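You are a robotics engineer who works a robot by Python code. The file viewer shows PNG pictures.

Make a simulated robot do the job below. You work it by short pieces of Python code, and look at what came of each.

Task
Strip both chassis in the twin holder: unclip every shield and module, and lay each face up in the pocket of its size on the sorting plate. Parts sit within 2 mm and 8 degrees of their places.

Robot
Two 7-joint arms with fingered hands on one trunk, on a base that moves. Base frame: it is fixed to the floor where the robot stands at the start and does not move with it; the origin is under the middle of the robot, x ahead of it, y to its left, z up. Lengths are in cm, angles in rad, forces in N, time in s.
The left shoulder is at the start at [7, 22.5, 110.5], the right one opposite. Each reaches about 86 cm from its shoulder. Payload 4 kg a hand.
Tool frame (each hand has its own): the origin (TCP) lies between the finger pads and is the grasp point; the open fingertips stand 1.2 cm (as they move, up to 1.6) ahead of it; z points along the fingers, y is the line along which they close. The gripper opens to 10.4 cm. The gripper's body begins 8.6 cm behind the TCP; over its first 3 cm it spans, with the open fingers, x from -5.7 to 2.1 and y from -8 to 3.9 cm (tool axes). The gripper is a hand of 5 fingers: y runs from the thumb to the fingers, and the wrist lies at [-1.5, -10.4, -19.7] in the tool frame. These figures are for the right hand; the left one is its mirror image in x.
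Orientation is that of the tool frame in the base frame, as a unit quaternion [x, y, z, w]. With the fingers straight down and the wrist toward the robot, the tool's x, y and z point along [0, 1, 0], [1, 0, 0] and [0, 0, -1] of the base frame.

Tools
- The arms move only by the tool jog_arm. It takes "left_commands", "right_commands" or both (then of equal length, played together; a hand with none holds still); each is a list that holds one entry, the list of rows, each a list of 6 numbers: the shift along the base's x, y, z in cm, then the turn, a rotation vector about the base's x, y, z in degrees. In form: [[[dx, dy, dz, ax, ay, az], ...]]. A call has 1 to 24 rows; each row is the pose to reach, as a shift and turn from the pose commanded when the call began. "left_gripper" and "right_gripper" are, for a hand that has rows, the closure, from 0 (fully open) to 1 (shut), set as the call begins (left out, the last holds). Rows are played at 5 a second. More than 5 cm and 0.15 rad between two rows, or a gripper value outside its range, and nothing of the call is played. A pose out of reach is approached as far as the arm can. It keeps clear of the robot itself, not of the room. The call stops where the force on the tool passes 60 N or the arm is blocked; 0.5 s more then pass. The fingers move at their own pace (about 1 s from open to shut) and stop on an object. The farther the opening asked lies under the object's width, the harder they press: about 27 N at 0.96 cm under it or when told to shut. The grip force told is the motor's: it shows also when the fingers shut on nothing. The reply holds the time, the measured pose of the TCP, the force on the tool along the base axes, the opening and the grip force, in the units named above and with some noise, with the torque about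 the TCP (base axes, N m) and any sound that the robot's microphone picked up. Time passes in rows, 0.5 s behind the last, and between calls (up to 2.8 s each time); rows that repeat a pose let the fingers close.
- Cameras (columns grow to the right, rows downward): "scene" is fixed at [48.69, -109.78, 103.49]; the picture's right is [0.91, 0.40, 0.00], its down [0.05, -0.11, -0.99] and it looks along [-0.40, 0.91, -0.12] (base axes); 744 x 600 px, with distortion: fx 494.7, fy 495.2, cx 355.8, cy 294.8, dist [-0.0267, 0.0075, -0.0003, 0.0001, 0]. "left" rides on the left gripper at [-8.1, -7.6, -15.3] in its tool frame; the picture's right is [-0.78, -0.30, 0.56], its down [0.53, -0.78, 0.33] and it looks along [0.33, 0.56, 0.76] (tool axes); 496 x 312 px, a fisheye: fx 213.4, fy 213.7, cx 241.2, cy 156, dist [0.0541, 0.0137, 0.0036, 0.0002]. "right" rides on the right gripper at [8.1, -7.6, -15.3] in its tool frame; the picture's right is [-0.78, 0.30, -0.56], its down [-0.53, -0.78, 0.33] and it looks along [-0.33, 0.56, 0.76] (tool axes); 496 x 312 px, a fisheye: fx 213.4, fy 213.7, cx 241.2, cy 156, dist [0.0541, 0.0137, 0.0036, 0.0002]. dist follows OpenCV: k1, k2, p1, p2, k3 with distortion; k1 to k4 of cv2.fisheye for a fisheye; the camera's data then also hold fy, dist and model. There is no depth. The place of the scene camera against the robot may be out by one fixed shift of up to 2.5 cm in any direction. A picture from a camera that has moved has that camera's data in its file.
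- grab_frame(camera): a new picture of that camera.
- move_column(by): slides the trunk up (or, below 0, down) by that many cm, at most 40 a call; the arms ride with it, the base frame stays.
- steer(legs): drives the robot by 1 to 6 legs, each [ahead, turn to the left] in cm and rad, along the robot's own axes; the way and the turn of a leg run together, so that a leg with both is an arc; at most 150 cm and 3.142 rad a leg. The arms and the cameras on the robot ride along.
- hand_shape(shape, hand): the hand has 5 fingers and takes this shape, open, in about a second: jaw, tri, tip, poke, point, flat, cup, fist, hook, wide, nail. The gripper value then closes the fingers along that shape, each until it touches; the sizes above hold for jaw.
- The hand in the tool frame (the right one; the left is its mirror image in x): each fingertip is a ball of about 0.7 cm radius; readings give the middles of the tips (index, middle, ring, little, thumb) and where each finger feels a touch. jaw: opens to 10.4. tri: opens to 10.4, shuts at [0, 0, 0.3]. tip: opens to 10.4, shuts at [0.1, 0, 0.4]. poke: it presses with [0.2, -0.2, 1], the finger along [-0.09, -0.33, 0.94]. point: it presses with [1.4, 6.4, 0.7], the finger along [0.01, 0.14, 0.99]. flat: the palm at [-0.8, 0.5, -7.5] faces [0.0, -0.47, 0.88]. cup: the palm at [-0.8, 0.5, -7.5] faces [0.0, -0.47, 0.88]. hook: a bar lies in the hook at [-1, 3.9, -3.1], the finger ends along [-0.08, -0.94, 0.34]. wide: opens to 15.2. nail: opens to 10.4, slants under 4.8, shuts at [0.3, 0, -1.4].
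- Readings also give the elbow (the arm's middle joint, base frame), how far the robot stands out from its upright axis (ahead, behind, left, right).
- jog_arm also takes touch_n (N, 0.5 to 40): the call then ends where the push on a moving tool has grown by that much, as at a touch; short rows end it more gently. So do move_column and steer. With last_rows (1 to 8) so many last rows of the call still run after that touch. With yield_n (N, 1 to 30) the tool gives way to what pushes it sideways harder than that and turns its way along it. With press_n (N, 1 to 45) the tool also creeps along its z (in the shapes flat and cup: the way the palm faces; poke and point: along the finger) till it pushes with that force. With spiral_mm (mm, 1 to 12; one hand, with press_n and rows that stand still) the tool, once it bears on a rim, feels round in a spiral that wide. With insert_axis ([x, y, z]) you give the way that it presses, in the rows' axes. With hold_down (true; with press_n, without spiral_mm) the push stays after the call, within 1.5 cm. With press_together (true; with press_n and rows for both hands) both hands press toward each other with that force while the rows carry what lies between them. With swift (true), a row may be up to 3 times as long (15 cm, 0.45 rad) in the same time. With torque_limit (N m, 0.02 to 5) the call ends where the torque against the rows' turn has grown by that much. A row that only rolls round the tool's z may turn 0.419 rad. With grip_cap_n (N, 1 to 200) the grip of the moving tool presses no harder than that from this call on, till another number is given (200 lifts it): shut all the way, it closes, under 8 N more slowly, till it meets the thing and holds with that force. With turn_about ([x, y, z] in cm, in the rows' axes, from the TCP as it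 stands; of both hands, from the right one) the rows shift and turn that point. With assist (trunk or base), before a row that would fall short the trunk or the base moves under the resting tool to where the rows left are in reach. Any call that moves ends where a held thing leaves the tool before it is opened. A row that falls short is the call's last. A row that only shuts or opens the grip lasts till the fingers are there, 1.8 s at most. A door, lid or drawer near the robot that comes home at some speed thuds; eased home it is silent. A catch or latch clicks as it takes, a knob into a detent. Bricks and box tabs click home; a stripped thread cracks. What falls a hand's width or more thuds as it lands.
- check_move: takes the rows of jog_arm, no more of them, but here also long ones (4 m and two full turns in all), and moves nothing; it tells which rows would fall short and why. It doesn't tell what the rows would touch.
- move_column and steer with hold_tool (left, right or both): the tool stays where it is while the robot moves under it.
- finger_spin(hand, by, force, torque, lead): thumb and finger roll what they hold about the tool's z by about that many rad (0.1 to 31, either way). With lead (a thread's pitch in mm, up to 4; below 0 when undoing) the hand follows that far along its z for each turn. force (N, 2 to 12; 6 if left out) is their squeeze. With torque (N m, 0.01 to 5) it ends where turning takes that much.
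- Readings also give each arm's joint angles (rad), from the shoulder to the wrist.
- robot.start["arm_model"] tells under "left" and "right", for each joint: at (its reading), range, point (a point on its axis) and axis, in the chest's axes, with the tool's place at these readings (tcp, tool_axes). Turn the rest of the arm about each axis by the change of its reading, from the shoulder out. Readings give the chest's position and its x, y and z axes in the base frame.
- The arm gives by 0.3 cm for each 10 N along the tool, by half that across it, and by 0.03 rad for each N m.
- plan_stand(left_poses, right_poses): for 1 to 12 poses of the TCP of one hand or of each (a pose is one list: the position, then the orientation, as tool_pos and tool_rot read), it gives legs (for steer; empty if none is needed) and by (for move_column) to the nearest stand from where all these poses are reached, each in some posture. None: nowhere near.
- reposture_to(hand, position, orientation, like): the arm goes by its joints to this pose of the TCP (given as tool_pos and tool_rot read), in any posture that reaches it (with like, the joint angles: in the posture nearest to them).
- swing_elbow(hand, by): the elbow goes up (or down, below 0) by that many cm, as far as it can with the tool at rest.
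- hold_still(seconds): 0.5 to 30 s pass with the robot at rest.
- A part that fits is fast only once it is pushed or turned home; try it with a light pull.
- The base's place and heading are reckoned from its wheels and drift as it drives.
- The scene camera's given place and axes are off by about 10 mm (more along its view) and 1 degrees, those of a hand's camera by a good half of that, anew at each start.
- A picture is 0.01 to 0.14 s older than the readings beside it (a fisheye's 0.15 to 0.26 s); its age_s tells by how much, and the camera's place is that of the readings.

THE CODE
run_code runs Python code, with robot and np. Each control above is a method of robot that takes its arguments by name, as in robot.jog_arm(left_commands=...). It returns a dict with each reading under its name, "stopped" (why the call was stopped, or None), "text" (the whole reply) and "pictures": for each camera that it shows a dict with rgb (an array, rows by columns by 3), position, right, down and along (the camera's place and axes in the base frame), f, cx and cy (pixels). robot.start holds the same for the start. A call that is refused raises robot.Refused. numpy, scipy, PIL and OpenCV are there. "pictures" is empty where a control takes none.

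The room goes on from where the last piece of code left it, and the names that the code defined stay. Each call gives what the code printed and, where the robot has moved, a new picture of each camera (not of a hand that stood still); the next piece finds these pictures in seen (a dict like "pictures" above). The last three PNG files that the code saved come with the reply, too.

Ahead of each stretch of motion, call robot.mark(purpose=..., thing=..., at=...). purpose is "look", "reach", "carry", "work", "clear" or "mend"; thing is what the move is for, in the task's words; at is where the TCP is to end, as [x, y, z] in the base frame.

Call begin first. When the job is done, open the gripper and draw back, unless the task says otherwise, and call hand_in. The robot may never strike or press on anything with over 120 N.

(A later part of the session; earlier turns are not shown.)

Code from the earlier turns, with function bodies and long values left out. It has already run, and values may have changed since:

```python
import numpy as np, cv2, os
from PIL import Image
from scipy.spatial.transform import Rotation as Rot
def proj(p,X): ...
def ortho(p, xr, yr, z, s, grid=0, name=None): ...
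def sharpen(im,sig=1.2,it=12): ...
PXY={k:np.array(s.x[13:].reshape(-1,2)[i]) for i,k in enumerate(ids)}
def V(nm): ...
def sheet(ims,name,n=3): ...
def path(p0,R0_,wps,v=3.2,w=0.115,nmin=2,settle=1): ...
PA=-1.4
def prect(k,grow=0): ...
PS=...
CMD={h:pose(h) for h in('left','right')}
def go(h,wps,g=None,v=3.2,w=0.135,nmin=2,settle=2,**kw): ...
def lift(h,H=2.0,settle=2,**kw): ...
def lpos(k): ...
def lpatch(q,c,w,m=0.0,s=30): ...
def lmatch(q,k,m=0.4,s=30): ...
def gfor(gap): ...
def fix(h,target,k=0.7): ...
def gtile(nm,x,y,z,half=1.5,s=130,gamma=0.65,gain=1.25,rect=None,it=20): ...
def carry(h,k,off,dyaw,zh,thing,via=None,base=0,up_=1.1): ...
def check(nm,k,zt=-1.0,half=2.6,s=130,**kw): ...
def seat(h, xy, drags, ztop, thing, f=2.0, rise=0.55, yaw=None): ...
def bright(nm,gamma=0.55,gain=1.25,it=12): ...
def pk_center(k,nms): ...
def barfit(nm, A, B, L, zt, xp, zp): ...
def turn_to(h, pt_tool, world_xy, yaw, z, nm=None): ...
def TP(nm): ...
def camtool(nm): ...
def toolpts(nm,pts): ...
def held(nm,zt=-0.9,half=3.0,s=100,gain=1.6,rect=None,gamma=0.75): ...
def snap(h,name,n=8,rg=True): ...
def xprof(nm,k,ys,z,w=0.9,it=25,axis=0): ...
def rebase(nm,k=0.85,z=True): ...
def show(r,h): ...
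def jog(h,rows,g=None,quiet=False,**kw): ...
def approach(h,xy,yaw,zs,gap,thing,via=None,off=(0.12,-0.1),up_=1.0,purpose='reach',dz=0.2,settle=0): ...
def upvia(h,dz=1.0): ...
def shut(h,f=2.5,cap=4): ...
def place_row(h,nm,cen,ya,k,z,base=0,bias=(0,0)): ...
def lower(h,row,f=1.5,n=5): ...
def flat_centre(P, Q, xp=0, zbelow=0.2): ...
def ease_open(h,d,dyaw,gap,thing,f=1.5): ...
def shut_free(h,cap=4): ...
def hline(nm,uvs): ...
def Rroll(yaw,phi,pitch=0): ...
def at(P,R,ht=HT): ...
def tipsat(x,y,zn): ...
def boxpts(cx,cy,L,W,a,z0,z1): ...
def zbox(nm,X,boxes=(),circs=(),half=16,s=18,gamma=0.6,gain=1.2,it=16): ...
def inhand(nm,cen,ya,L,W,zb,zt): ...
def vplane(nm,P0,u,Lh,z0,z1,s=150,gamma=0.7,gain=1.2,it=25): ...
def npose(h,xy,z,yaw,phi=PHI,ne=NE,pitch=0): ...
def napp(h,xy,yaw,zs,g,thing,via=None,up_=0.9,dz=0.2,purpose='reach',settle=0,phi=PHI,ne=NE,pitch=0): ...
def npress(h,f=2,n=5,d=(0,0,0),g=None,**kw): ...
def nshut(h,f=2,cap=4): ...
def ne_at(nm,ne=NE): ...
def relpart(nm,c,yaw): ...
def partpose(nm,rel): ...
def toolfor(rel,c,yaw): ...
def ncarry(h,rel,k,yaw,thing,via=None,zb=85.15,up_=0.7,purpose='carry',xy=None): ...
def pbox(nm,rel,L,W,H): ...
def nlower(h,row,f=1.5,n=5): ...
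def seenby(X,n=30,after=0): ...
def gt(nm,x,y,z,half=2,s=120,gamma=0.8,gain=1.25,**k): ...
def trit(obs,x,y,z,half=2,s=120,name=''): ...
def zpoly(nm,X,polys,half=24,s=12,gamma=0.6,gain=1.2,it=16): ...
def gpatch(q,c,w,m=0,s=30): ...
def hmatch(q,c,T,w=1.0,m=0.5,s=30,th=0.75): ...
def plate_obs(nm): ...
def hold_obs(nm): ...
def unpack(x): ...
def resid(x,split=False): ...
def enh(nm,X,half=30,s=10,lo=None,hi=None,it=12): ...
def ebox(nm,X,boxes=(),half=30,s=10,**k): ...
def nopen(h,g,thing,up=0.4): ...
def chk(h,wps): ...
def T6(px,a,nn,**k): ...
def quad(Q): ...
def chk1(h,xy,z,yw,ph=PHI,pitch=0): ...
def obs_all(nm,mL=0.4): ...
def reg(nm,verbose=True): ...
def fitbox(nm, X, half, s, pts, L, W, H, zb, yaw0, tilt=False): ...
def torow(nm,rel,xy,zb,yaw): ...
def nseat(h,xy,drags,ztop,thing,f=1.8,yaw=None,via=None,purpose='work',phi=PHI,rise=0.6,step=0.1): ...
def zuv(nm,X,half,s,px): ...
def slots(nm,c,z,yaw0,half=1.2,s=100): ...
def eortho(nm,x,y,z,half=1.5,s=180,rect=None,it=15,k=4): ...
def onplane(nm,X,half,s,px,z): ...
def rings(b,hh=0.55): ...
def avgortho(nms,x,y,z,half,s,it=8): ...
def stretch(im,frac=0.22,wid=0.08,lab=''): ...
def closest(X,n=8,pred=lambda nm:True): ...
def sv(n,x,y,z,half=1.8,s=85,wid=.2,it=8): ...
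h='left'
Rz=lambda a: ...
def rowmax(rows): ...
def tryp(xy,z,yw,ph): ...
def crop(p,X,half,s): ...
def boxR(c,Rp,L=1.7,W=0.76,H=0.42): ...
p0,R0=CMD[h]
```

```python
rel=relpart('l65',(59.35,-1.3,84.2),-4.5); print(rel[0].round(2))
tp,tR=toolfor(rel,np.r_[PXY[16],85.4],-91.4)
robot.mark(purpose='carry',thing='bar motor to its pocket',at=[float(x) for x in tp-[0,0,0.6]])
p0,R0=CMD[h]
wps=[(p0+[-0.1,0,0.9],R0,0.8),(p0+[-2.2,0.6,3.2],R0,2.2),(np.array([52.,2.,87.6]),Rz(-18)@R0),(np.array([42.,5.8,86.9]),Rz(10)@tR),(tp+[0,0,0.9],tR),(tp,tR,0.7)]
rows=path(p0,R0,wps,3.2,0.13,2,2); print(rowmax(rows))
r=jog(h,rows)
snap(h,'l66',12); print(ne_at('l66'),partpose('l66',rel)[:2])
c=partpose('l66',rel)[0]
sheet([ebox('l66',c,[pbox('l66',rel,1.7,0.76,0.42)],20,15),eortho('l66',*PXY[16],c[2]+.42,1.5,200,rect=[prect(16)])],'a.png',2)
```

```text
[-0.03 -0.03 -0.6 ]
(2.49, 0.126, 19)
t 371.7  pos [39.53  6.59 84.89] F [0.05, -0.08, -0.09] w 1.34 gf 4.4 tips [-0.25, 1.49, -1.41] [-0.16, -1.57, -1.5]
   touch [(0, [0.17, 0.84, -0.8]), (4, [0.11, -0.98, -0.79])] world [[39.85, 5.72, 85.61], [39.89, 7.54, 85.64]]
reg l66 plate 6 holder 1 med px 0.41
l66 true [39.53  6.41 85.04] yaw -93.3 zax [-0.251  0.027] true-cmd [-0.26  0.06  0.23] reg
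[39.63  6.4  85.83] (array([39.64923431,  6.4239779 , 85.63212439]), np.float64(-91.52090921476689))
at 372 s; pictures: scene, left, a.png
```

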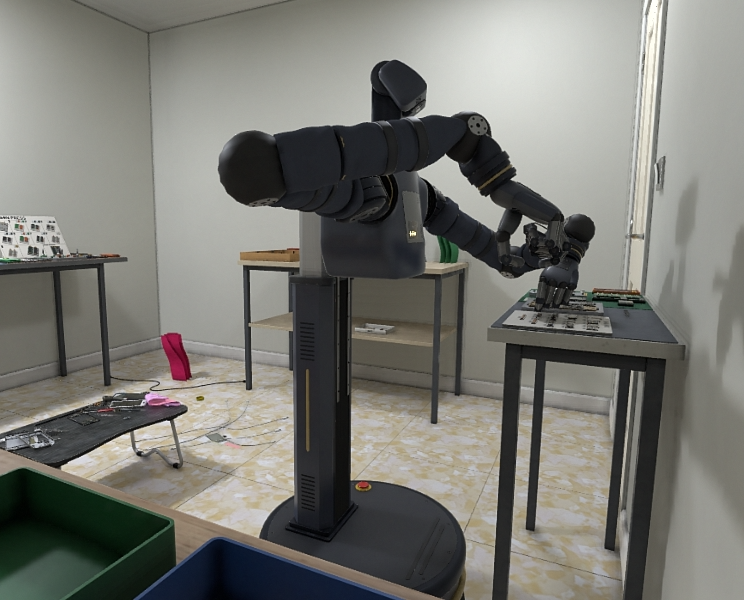

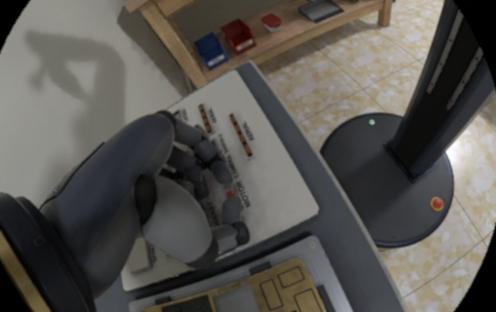

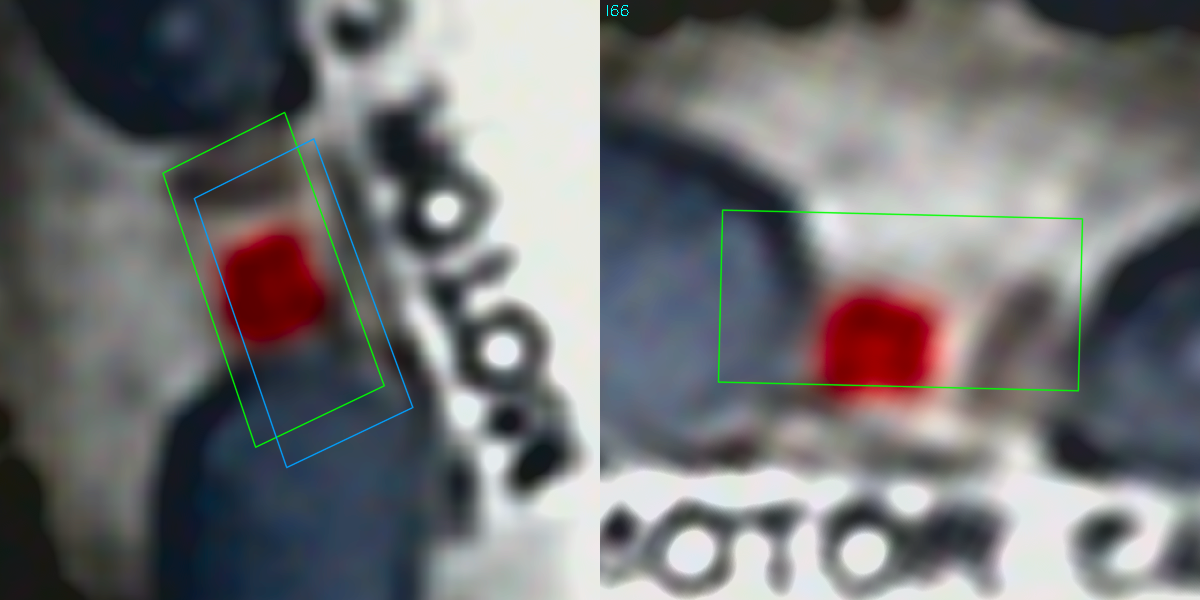

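```python
jog(h,[[0.18,-0.06,-0.25,0,0,0.5],[0.25,-0.08,-0.5,0,0,0.7],[0.25,-0.08,-0.5,0,0,0.7]])
snap(h,'l67',12); print(ne_at('l67'),partpose('l67',rel)[:2])
c=partpose('l67',rel)[0]
sheet([eortho('l67',*PXY[16],84.85,1.5,200,rect=[prect(16)]),eortho('l67',*PXY[16],c[2]+.42,1.5,200,rect=[prect(16)])],'a.png',2)
sheet([eortho(n,*PXY[16],84.85,1.5,130,rect=[prect(16)]) for n in ('l46','l48','l11')],'b.png',3)
```

```text
t 372.7  pos [39.9   6.54 84.34] F [0.0, -0.6, 0.4] w 1.34 gf 3.9 tips [-0.24, 1.21, -1.38] [-0.25, -1.52, -1.44]
   touch [(0, [0.13, 0.74, -0.86]), (4, [0.07, -0.92, -0.78])] world [[40.21, 5.78, 85.13], [40.2, 7.44, 85.09]]
code26:6: RuntimeWarning: divide by zero encountered in divide
  o=(im[...,0]-im[...,1])/(im[...,0]+im[...,1]+8); bd=np.r_[o[0],o[-1],o[:,0],o[:,-1]]; o=o-np.median(bd); o=np.clip(o/np.percentile(o,95),0.2,0.6)-0.2
code26:6: RuntimeWarning: invalid value encountered in divide
  o=(im[...,0]-im[...,1])/(im[...,0]+im[...,1]+8); bd=np.r_[o[0],o[-1],o[:,0],o[:,-1]]; o=o-np.median(bd); o=np.clip(o/np.percentile(o,95),0.2,0.6)-0.2
reg l67 plate 7 holder 0 med px 0.58
l67 true [39.85  6.23 84.31] yaw -92.4 zax [-0.251  0.023] true-cmd [-0.19 -0.05 -0.01] reg
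[39.96  6.21 85.1 ] (array([39.97598061,  6.23847661, 84.89307883]), np.float64(-90.6903830037213))
at 373 s; pictures: scene, left, a.png, b.png
```

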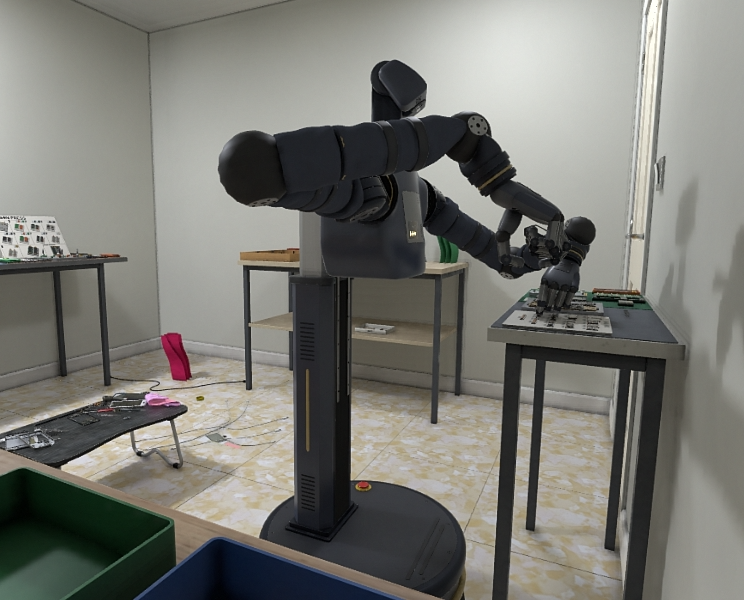

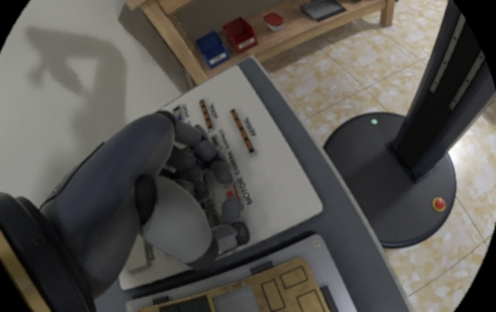

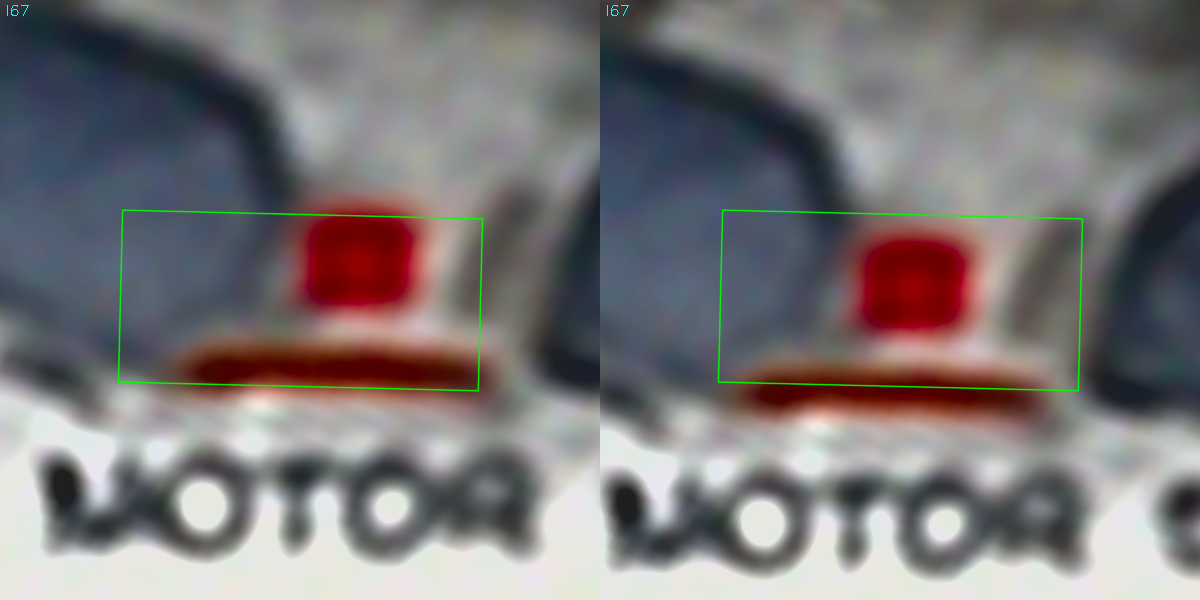

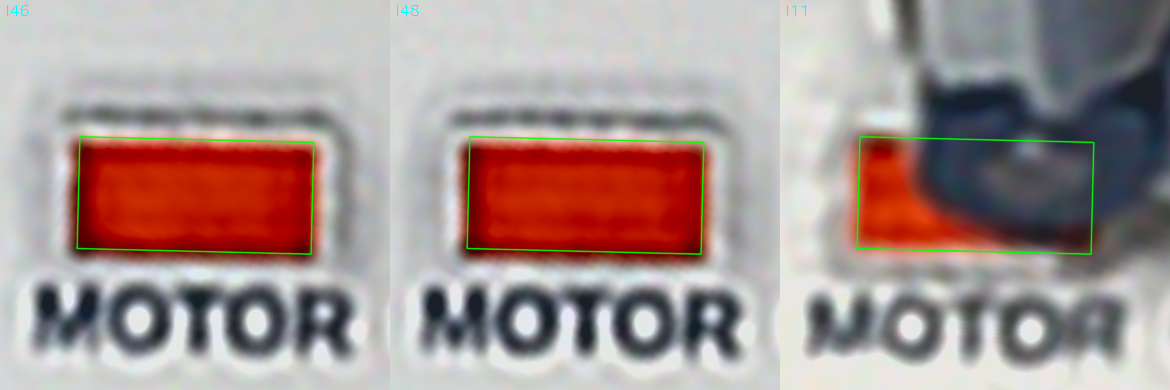

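```python
jog(h,[[-0.13,0.04,0.02,0,0,0]]*2,quiet=True)
npress(h,1.6,5)
snap(h,'l68',12); print(ne_at('l68'),partpose('l68',rel)[:2])
c=partpose('l68',rel)[0]
sheet([eortho('l68',*PXY[16],84.85,1.5,200,rect=[prect(16)]),eortho('l68',*PXY[16],85.21,1.5,200,rect=[prect(16)])],'a.png',2)
```

```text
t 374.4  pos [39.77  6.51 84.21] F [-0.02, 0.04, 1.11] w 1.34 gf 3.8 tips [-0.24, 1.21, -1.38] [-0.13, -1.47, -1.53]
   touch [(0, [0.08, 1.17, -0.76]), (4, [0.0, -0.95, -0.85])] world [[39.99, 5.32, 84.91], [40.02, 7.44, 85.04]]
reg l68 plate 7 holder 0 med px 0.48
l68 true [39.76  6.27 84.3 ] yaw -92.4 zax [-0.251  0.019] true-cmd [-0.15 -0.05  0.14] reg
[39.86  6.26 85.09] (array([39.88135756,  6.28497222, 84.88952327]), np.float64(-90.61204443763198))
at 374 s; pictures: scene, a.png
```

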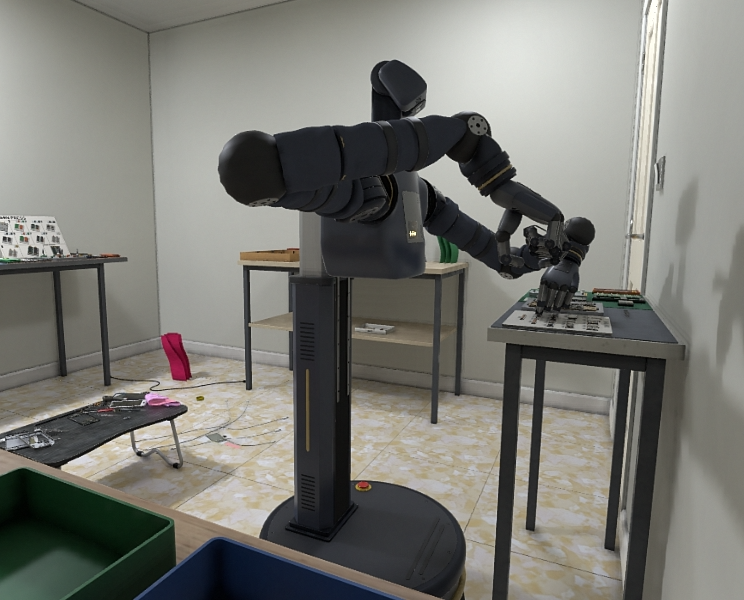

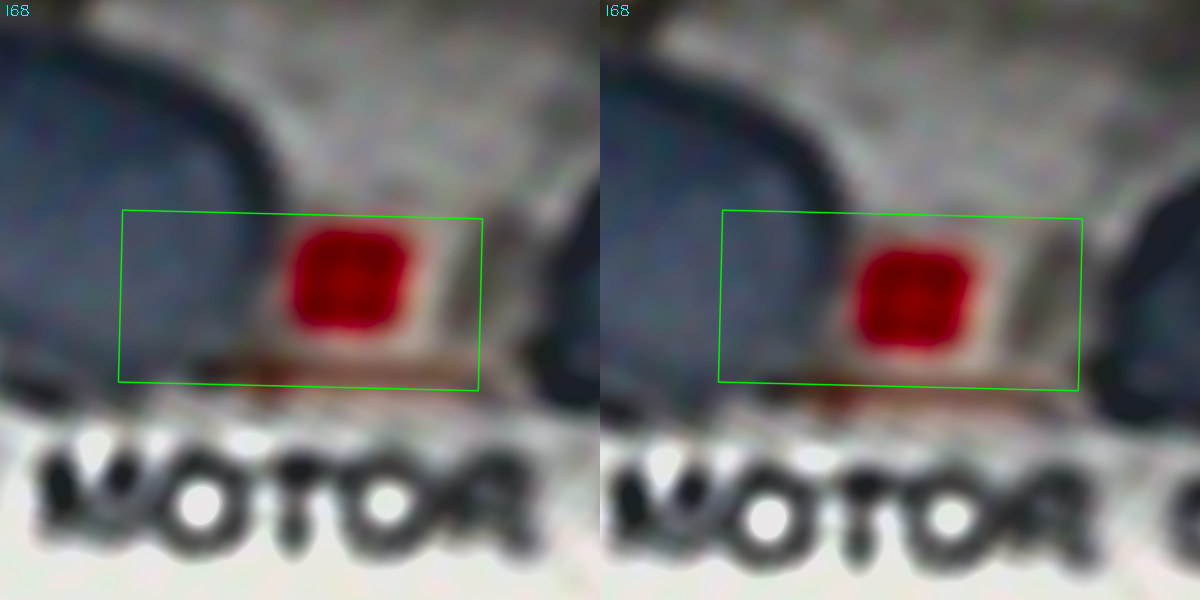

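```python
pp,R=TP('l68'); v=R@rel[0]; dR=Rot.from_euler('x',-3,degrees=True).as_matrix()
row=np.r_[np.array([-0.05,0.03,0.0])+v-dR@v,-3,0,0]; print(row.round(2))
r=jog(h,[row,row+[0,0,-0.03,0,0,0],row+[0,0,-0.03,0,0,0]])
nopen(h,gfor(1.9),'bar motor',0.7)
snap(h,'l69',12); print(ne_at('l69'))
sheet([eortho('l69',*PXY[16],84.85,1.5,200,rect=[prect(16)]),eortho('l69',*PXY[16],85.21,1.5,200,rect=[prect(16)])],'a.png',2)
```

```text
[-0.05 -0.    0.   -3.    0.    0.  ]
t 375.1  pos [39.62  6.52 84.24] F [-0.4, 0.5, 2.2] w 1.35 gf 4.0 tips [-0.27, 1.44, -1.43] [-0.13, -1.47, -1.53]
   touch [(0, [0.08, 0.85, -0.83]), (4, [0.19, -1.06, -0.79])] world [[39.87, 5.69, 85.05], [40.04, 7.59, 84.92]]
t 376.6  pos [39.71  6.65 84.91] F [-0.4, 0.3, -0.6] w 1.61 gf 0.1 tips [-0.3, 1.48, -1.19] [-0.15, -1.6, -1.5]
reg l69 plate 7 holder 0 med px 0.45
l69 true [39.69  6.35 84.84] yaw -92.4 zax [-0.25  -0.025] true-cmd [-0.17  0.03  0.01] reg
[39.79  6.37 85.63]
at 377 s; pictures: scene, left, a.png
```

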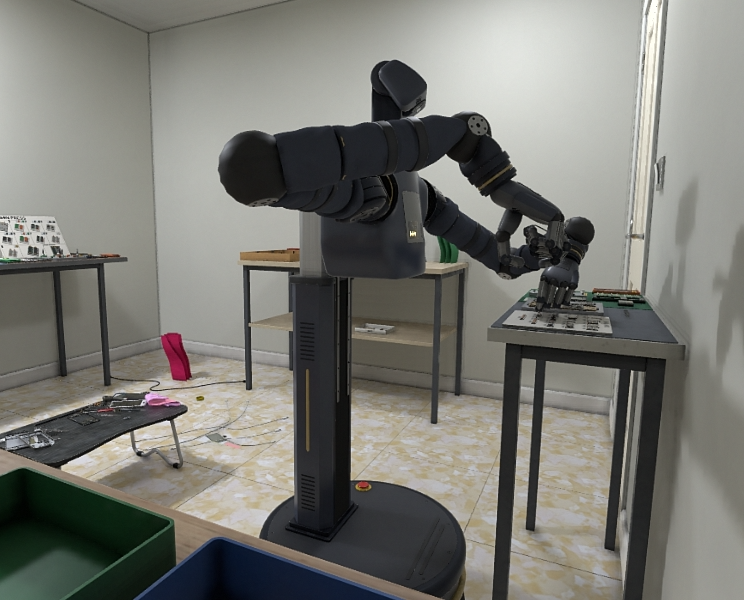

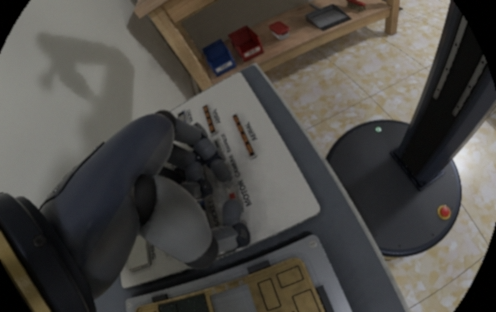

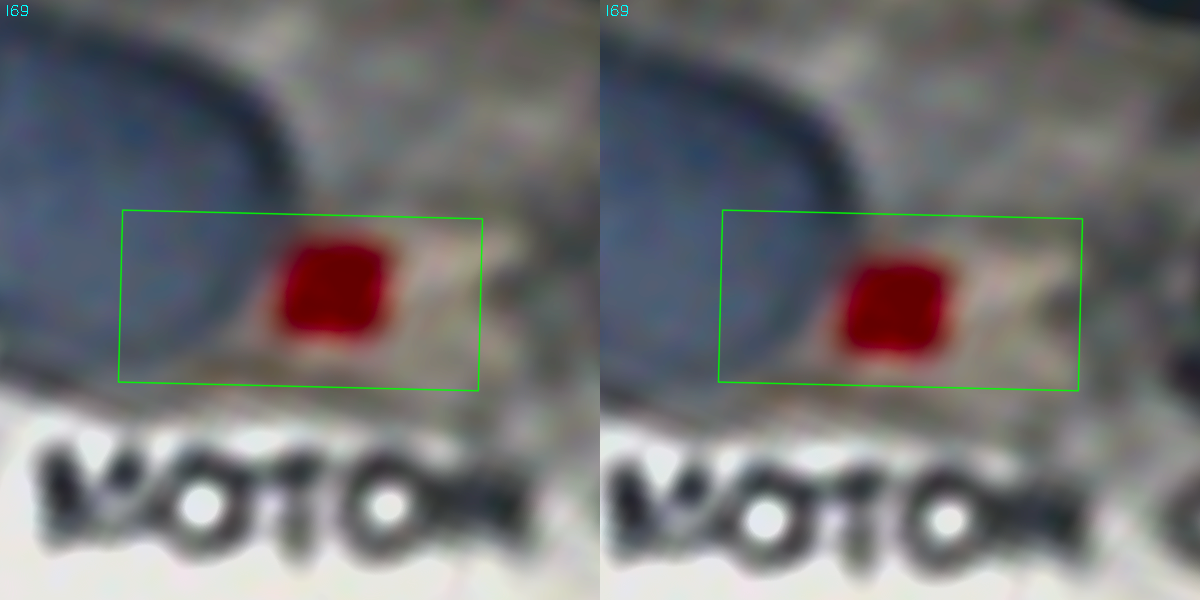

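```python
def tiles(ks,nms,zs,half=1.3,s=115,name='a.png'):
    ims=[]
    for k in ks:
        for n in nms:
            hf=max(half,max(PS[k])/2+0.5); ss=int(round(half*s/hf))
            im=eortho(n,*PXY[k],zs[k],hf,ss,rect=[prect(k)]); im=cv2.resize(im,(300,300)); cv2.putText(im,'P%d'%k,(255,15),0,.5,(0,255,255),1); ims.append(im)
    sheet(ims,name,len(nms))
ZT={1:85.0,2:85.0,3:85.2,4:85.0,5:85.0,6:85.0,7:85.2,8:85.0,9:85.0,10:85.2,11:84.95,12:85.2,13:85.2,14:85.1,15:84.95,16:85.21,17:85.2,18:85.1,19:85.1,20:85.1}
for n in ['l39','l40','l45','l46','l48','l51','l55','l62','l64']: print(n,V(n)['position'].round(1))
tiles([11,12,13],['l46','l48','l51','l55'],ZT,name='a.png')
tiles([15,17,18],['l40','l46','l48','l55'],ZT,name='b.png')
tiles([8,9,10],['l51','l52','l54','l55'],ZT,name='c.png')
```

```text
l39 [ 35.7  -0.3 100.9]
l40 [ 39.   -4.3 100.1]
l45 [ 44.2   4.6 101. ]
l46 [ 44.1   4.5 100.6]
l48 [ 44.    6.4 100.1]
l51 [ 44.   -0.7 100.9]
l55 [ 43.9  -0.7 101.3]
l62 [ 51.7  -2.8 100.7]
l64 [51.8 -4.8 99.5]
code188:7: RuntimeWarning: divide by zero encountered in divide
  lo,hi=np.percentile(c[...,0],[1,99.5]); lab[...,0]=np.clip((lab[...,0]-lo)/(hi-lo),0,1)*80+12
code188:7: RuntimeWarning: invalid value encountered in divide
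  lo,hi=np.percentile(c[...,0],[1,99.5]); lab[...,0]=np.clip((lab[...,0]-lo)/(hi-lo),0,1)*80+12
at 377 s; pictures: a.png, b.png, c.png
```

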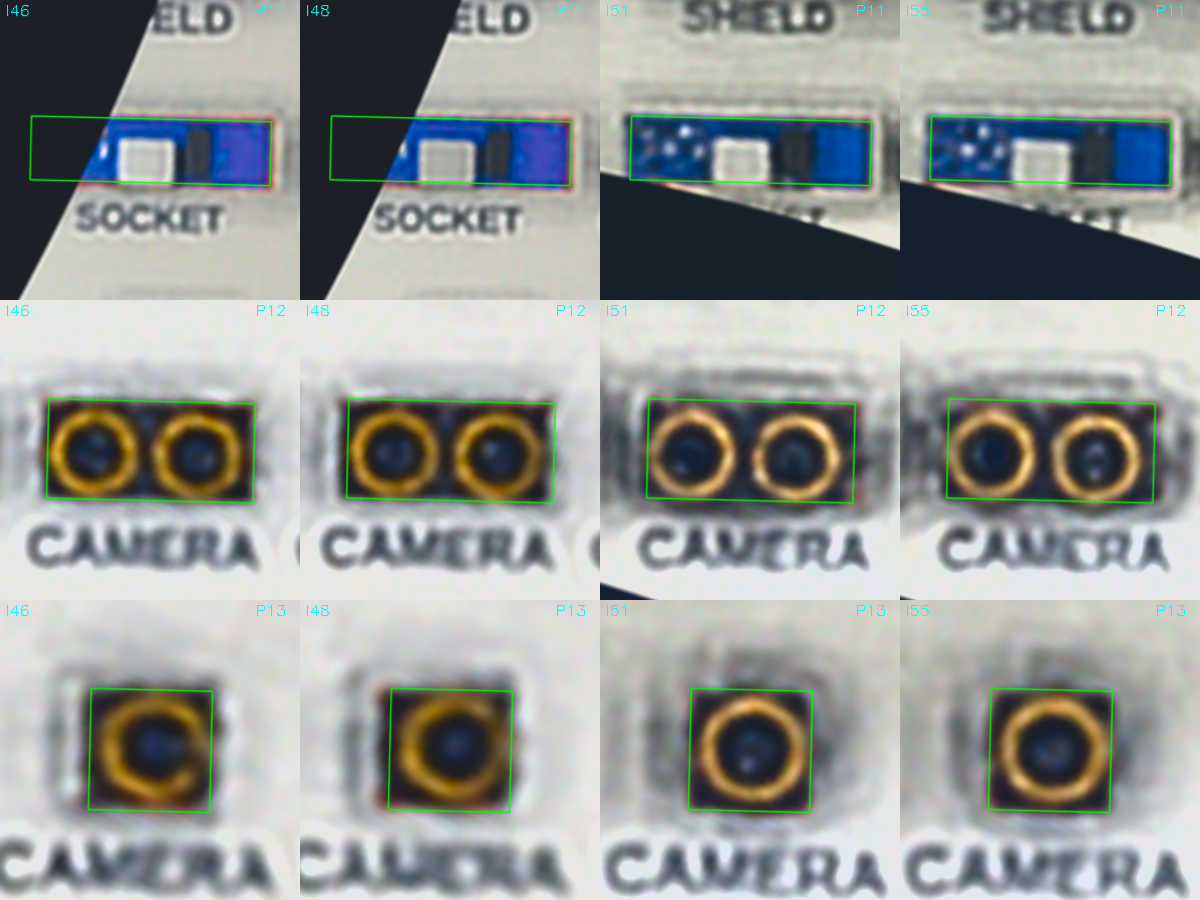

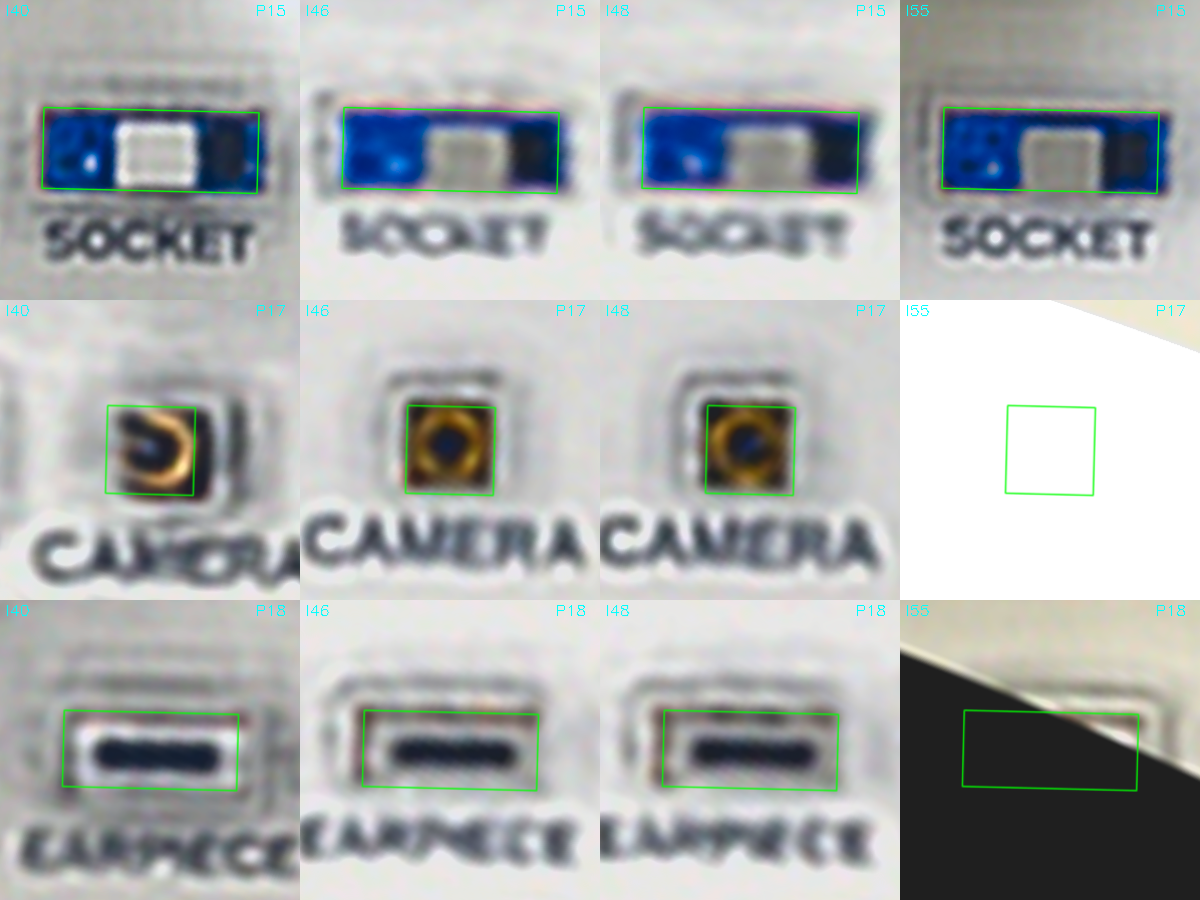

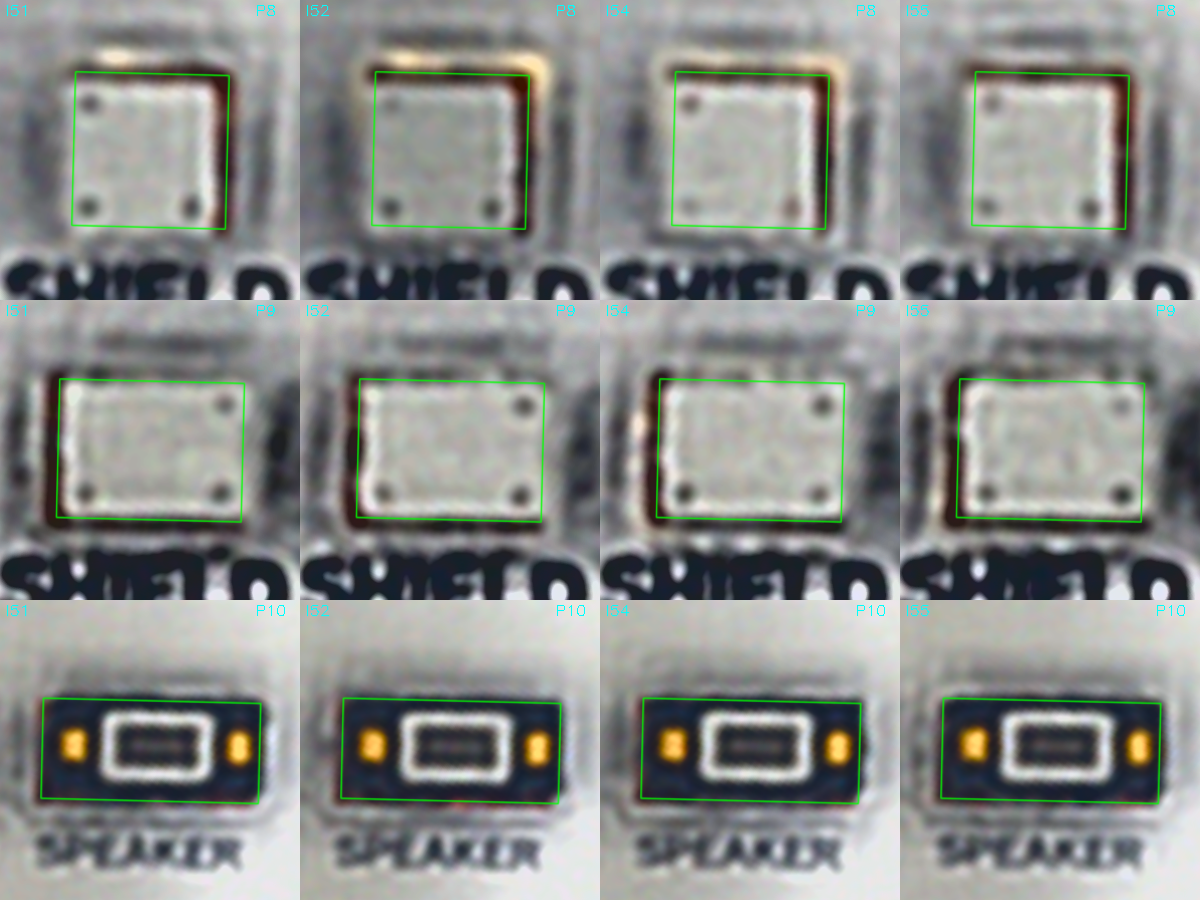

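```python
rebase('l69',0.85); p0,R0=CMD[h]
tp,tR=npose(h,(56.3,0.6),85.25,-88,-4)
wps=[(p0+[0.3,0,2.0],R0,1.5),(np.array([53.5,1.5,86.8]),tR),(tp,tR,1.6)]
print(chk(h,[(w[0],w[1]) for w in wps]).split(h+' fingertips')[0][:200])
print('cam',(tp+tR@np.array([-8.1,-7.6,-15.3])).round(1),'wrist',(tp+tR@np.array([1.5,-10.4,-19.7])).round(1))
robot.mark(purpose='look',thing='sorting plate (is each part seated in its pocket)',at=[float(x) for x in tp])
r=go(h,wps); print(r['stands out'])
snap(h,'l70',24)
Image.fromarray(ortho(bright('l70',it=15),(35,54),(-9,11),85.0,60,1)).save('a.png')
ims=[cv2.resize(eortho('l70',*PXY[k],ZT[k],max(1.3,max(PS[k])/2+.5),120,rect=[prect(k)]),(400,400)) for k in (1,2,6,8,16,17)]
sheet(ims,'b.png',3)
```

```text
every row is in reach

cam [ 49.1   8.  100.3] wrist [ 58.9  11.1 104. ]
t 379.3  pos [56.34  0.99 84.3 ] F [0.38, -0.53, 0.06] w 1.61 gf 0.0 tips [-0.3, 1.48, -1.19] [-0.15, -1.6, -1.5]
[64.3, 27.0, 39.1, 62.4]
reg l70 plate 16 holder 0 med px 0.41
l70 true [56.31  0.58 84.26] yaw -88.0 zax [-0.075  0.   ] true-cmd [-0.03 -0.02 -0.19] reg
at 379 s; pictures: scene, left, a.png, b.png
```

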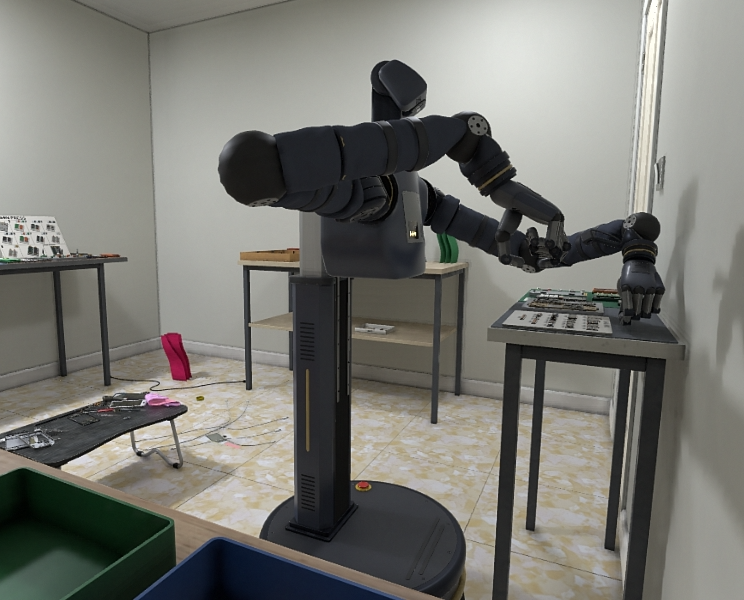

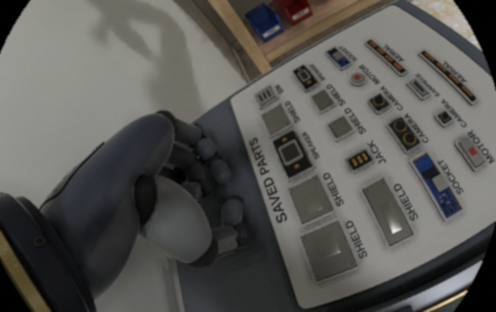

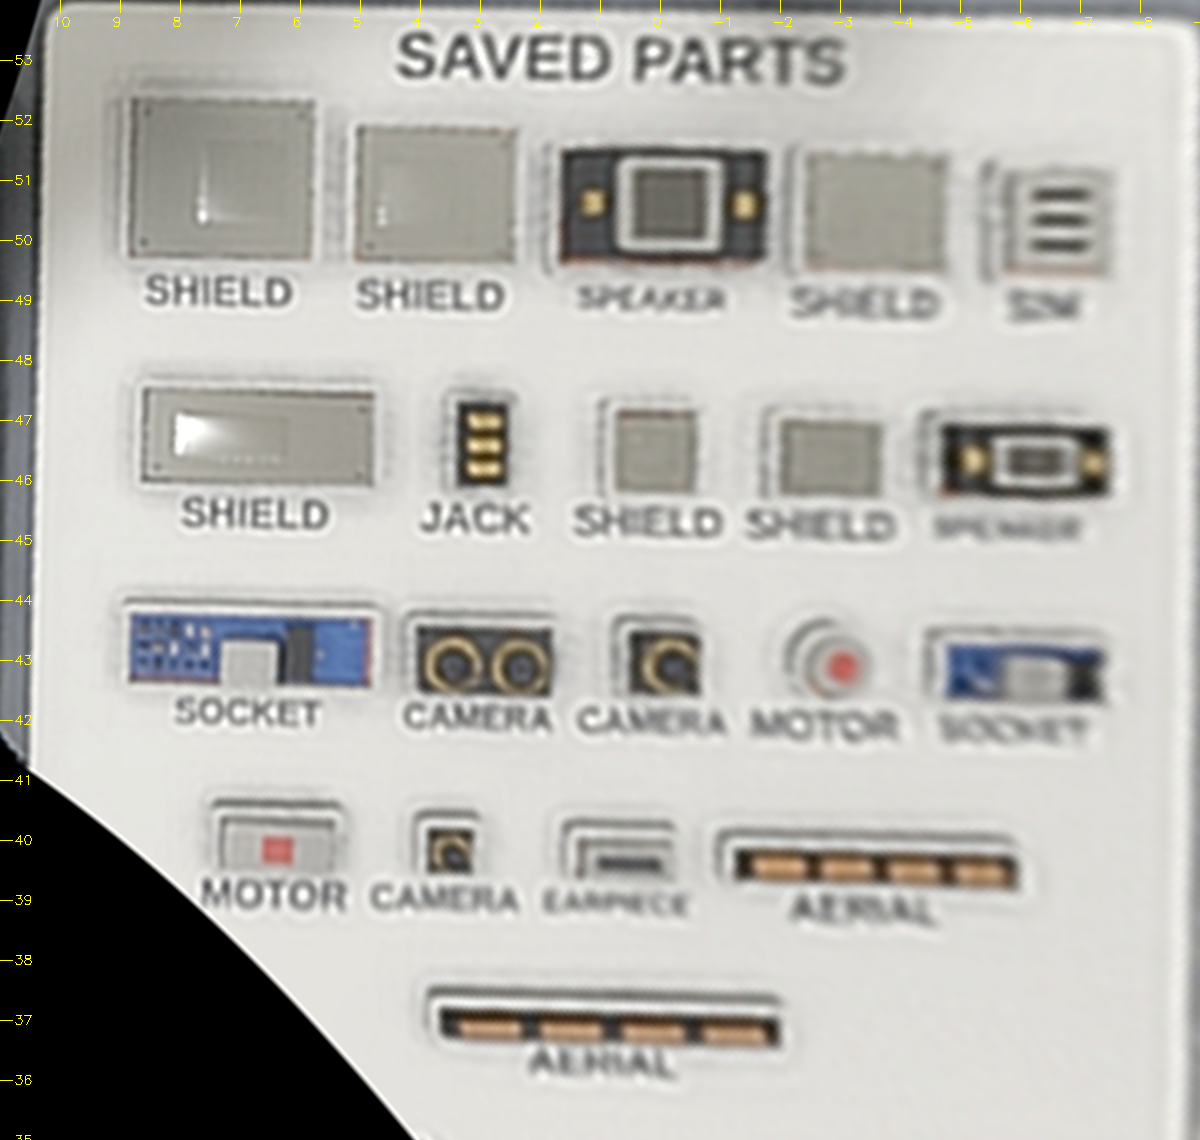

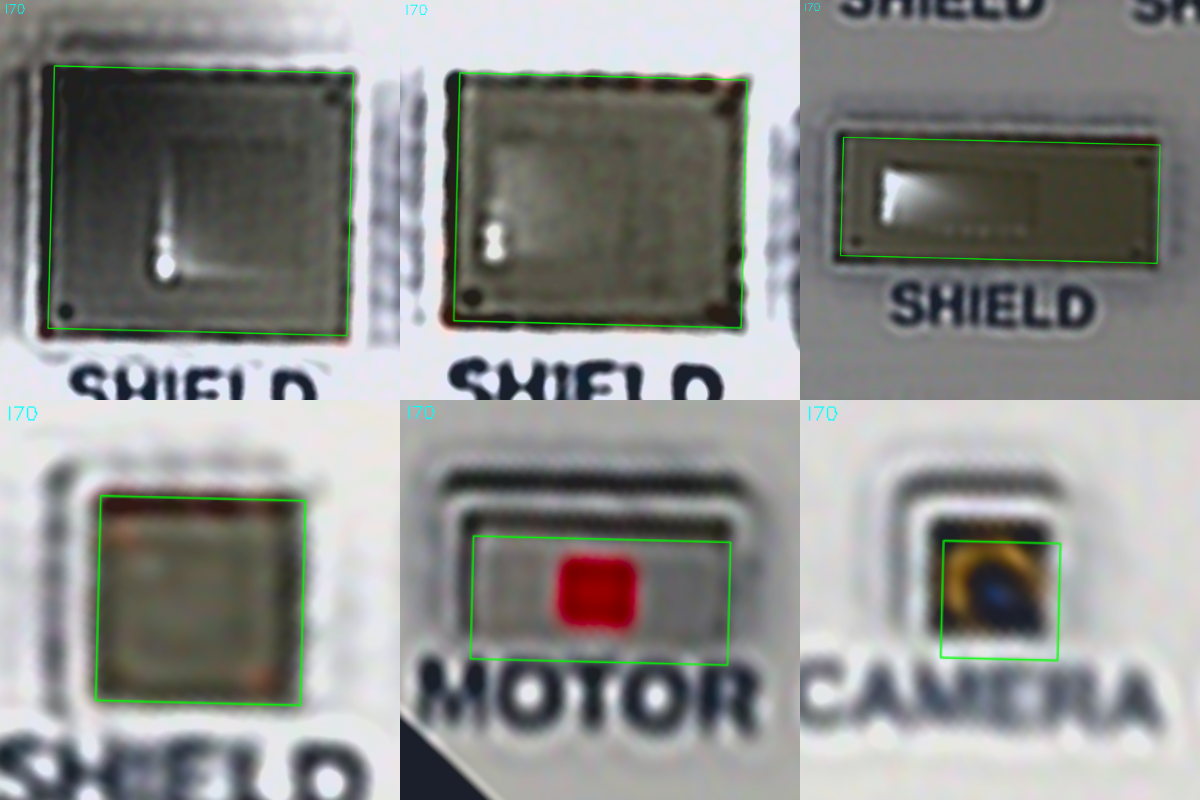

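```python
from scipy.optimize import least_squares, minimize
_G={}
def gimg(nm):
    if nm not in _G:
        q=V(nm); _G[nm]=(q,sharpen(q['rgb'],1.0,5).astype(np.float32))
    return _G[nm]
from scipy.ndimage import map_coordinates, gaussian_filter
def samp(nm,P):
    q,im=gimg(nm); uv=proj(q,P); return np.stack([map_coordinates(im[...,c],[uv[...,1],uv[...,0]],order=3,mode='nearest',prefilter=False) for c in range(3)],-1)
def grid(c,hx,hy,z,st=0.04):
    a=np.radians(PA); u=np.array([np.cos(a),np.sin(a)]); v=np.array([-u[1],u[0]])
    A,B=np.meshgrid(np.arange(-hx,hx+1e-6,st),np.arange(-hy,hy+1e-6,st),indexing='ij')
    P=np.array(c)[:2]+A[...,None]*u+B[...,None]*v; return np.dstack([P,np.full(A.shape,z)]),A,B
def nrm(a):
    a=np.log(a+12); a=a-a.mean((0,1)); return a/np.sqrt((a**2).sum())
def shift2(na,nb,c,hx,hy,z,aff=False):
    P,A,B=grid(c,hx,hy,z); ra=nrm(samp(na,P))
    f=lambda v:(nrm(samp(nb,P+[v[0],v[1],0]))-ra).ravel()
    r=least_squares(f,[0,0],diff_step=None,x_scale=0.05,jac='3-point',max_nfev=30,method='trf',bounds=(-.3,.3)) if False else None
    r=minimize(lambda v:(f(v)**2).sum(),[0,0],method='Nelder-Mead',options=dict(initial_simplex=[[0,0],[.05,0],[0,.05]],xatol=.002,fatol=1e-5))
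    return r.x,1-r.fun/2
def par(nm,X):
    d=np.array(X,float)-V(nm)['position']; return d[:2]/-d[2]
def labshift(na,nb,k):
    c=PXY[k]+np.array([-PS[k][0]/2-0.58,0]); return shift2(na,nb,c,0.3,1.2,84.79)
def plane(na,nb,k,z0,hx=None,hy=None,off=(0,0),fixa=False,pr=True):
    s,nl=labshift(na,nb,k); hx=PS[k][0]/2-0.12 if hx is None else hx; hy=PS[k][1]/2-0.12 if hy is None else hy
    P,A,B=grid(PXY[k]+np.array(off),hx,hy,z0)
    def f(v):
        Q=P.copy(); Q[...,2]=z0+v[0]+(0 if fixa else v[1])*A+v[2]*B
        return ((nrm(samp(nb,Q+[s[0],s[1],0]))-nrm(samp(na,Q)))**2).sum()+1e-3*(v[1]**2 if fixa else 0)
    r=minimize(f,[0,0,0],method='Nelder-Mead',options=dict(initial_simplex=np.vstack([np.zeros(3),np.diag([.08,.1,.05])]),xatol=.002,fatol=1e-5))
    u=par(nb,np.r_[PXY[k],z0])-par(na,np.r_[PXY[k],z0])
    if pr: print('P%d'%k,na,nb,'base',u.round(2),'lab',s.round(2),'%.2f'%nl,'| z %.2f'%(z0+r.x[0]),'dz far-near %.2f left-right %.2f'%(r.x[1]*PS[k][0],r.x[2]*PS[k][1]),'ncc %.3f'%(1-r.fun/2))
    return z0+r.x[0],r.x[1]*PS[k][0],r.x[2]*PS[k][1],1-r.fun/2,nl
for k,prs in {3:[('l51','l70'),('l51','l62'),('l39','l70')],5:[('l40','l64'),('l51','l62'),('l51','l70')],10:[('l40','l51'),('l40','l70'),('l39','l55')],11:[('l51','l70'),('l55','l70'),('l29','l70'),('l30','l70')],12:[('l51','l70'),('l46','l70'),('l51','l48')],15:[('l40','l51'),('l39','l55'),('l40','l46'),('l39','l70')],18:[('l40','l46'),('l39','l46'),('l39','l70'),('l40','l70')],19:[('l40','l46'),('l39','l51'),('l39','l70')],20:[('l39','l46'),('l39','l70')],7:[('l46','l55'),('l46','l70')],14:[('l40','l51'),('l39','l46')],13:[('l51','l46'),('l51','l70')]}.items():
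    for a,b in prs: plane(a,b,k,ZT[k])
```

```text
P3 l51 l70 base [-0.32 -0.6 ] lab [-0.04  0.  ] 0.89 | z 85.18 dz far-near 0.07 left-right -0.00 ncc 0.976
P3 l51 l62 base [-0.49  0.14] lab [ 0.07 -0.14] 0.26 | z 85.38 dz far-near 0.03 left-right -0.02 ncc 0.028
P3 l39 l70 base [-0.84 -0.57] lab [-0.06  0.03] 0.74 | z 85.17 dz far-near 0.04 left-right -0.04 ncc 0.908
P5 l40 l64 base [-0.85  0.03] lab [0.06 0.02] 0.58 | z 85.09 dz far-near 0.10 left-right -0.05 ncc 0.513
P5 l51 l62 base [-0.49  0.13] lab [0.01 0.26] 0.94 | z 85.08 dz far-near 0.07 left-right -0.00 ncc 0.983
P5 l51 l70 base [-0.31 -0.65] lab [-0.03  0.01] 0.92 | z 85.06 dz far-near 0.07 left-right 0.08 ncc 0.979
P10 l40 l51 base [-0.34 -0.23] lab [-0.   -0.02] 0.97 | z 85.20 dz far-near 0.01 left-right 0.01 ncc 0.979
P10 l40 l70 base [-0.69 -0.88] lab [-0.01 -0.03] 0.79 | z 85.17 dz far-near 0.04 left-right -0.02 ncc 0.895
P10 l39 l55 base [-0.53  0.04] lab [-0.01 -0.01] 0.88 | z 85.20 dz far-near -0.05 left-right -0.01 ncc 0.945
P11 l51 l70 base [-0.37 -0.54] lab [ 0.06 -0.03] 0.33 | z 85.07 dz far-near 0.20 left-right 0.07 ncc 0.895
P11 l55 l70 base [-0.38 -0.53] lab [ 0.09 -0.02] 0.37 | z 85.07 dz far-near 0.08 left-right 0.13 ncc 0.888
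P11 l29 l70 base [-0.61 -0.75] lab [0.06 0.07] 0.74 | z 85.17 dz far-near 0.21 left-right -0.45 ncc 0.650
P11 l30 l70 base [-0.61 -0.75] lab [0.06 0.07] 0.73 | z 85.17 dz far-near 0.21 left-right -0.45 ncc 0.649
P12 l51 l70 base [-0.38 -0.58] lab [ 0.01 -0.  ] 0.88 | z 85.25 dz far-near -0.11 left-right 0.05 ncc 0.826
P12 l46 l70 base [-0.37 -0.24] lab [0.02 0.01] 0.98 | z 85.25 dz far-near -0.12 left-right 0.09 ncc 0.882
P12 l51 l48 base [-0.01 -0.46] lab [-0.02 -0.01] 0.88 | z 85.25 dz far-near -0.04 left-right 0.03 ncc 0.829
P15 l40 l51 base [-0.32 -0.22] lab [-0.03 -0.01] 0.96 | z 85.10 dz far-near 0.07 left-right 0.06 ncc 0.978
P15 l39 l55 base [-0.51  0.04] lab [-0.03 -0.02] 0.93 | z 85.04 dz far-near 0.04 left-right -0.00 ncc 0.958
P15 l40 l46 base [-0.33 -0.56] lab [-0.01 -0.03] 0.86 | z 85.08 dz far-near -0.03 left-right -0.04 ncc 0.916
P15 l39 l70 base [-0.89 -0.61] lab [-0.02 -0.03] 0.86 | z 85.03 dz far-near 0.05 left-right -0.05 ncc 0.901
P18 l40 l46 base [-0.33 -0.58] lab [-0.01  0.01] 0.95 | z 85.02 dz far-near 0.05 left-right 0.04 ncc 0.968
P18 l39 l46 base [-0.54 -0.31] lab [-0.01  0.01] 0.95 | z 85.03 dz far-near -0.06 left-right -0.02 ncc 0.985
P18 l39 l70 base [-0.93 -0.57] lab [-0.01  0.02] 0.95 | z 85.05 dz far-near -0.07 left-right -0.03 ncc 0.979
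P18 l40 l70 base [-0.72 -0.84] lab [-0.01  0.03] 0.95 | z 85.05 dz far-near -0.02 left-right -0.00 ncc 0.974
P19 l40 l46 base [-0.33 -0.57] lab [-0.03 -0.02] 0.78 | z 85.05 dz far-near 0.12 left-right -0.04 ncc 0.912
P19 l39 l51 base [-0.52  0.03] lab [-0.07  0.  ] 0.73 | z 85.01 dz far-near -0.00 left-right 0.01 ncc 0.950
P19 l39 l70 base [-0.93 -0.6 ] lab [-0.06 -0.04] 0.83 | z 85.03 dz far-near 0.27 left-right -0.06 ncc 0.820
P20 l39 l46 base [-0.54 -0.31] lab [-0.04  0.02] 0.88 | z 85.02 dz far-near 0.14 left-right -0.07 ncc 0.942
P20 l39 l70 base [-0.95 -0.56] lab [-0.04  0.03] 0.86 | z 85.06 dz far-near 0.16 left-right -0.03 ncc 0.917
P7 l46 l55 base [0.01 0.33] lab [0.   0.02] 0.91 | z 85.15 dz far-near 0.12 left-right -0.16 ncc 0.875
P7 l46 l70 base [-0.34 -0.24] lab [0.03 0.01] 0.98 | z 85.20 dz far-near 0.04 left-right 0.05 ncc 0.979
P14 l40 l51 base [-0.32 -0.24] lab [-0.01  0.01] 0.97 | z 85.12 dz far-near 0.03 left-right -0.06 ncc 0.991
P14 l39 l46 base [-0.53 -0.31] lab [ 0.01 -0.01] 0.82 | z 85.11 dz far-near -0.01 left-right 0.01 ncc 0.941
P13 l51 l46 base [-0.01 -0.34] lab [ 0.01 -0.01] 0.93 | z 85.23 dz far-near 0.09 left-right 0.06 ncc 0.861
P13 l51 l70 base [-0.38 -0.6 ] lab [ 0.01 -0.01] 0.91 | z 85.27 dz far-near 0.03 left-right -0.16 ncc 0.754
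at 379 s; pictures: none, as the robot has not moved
```

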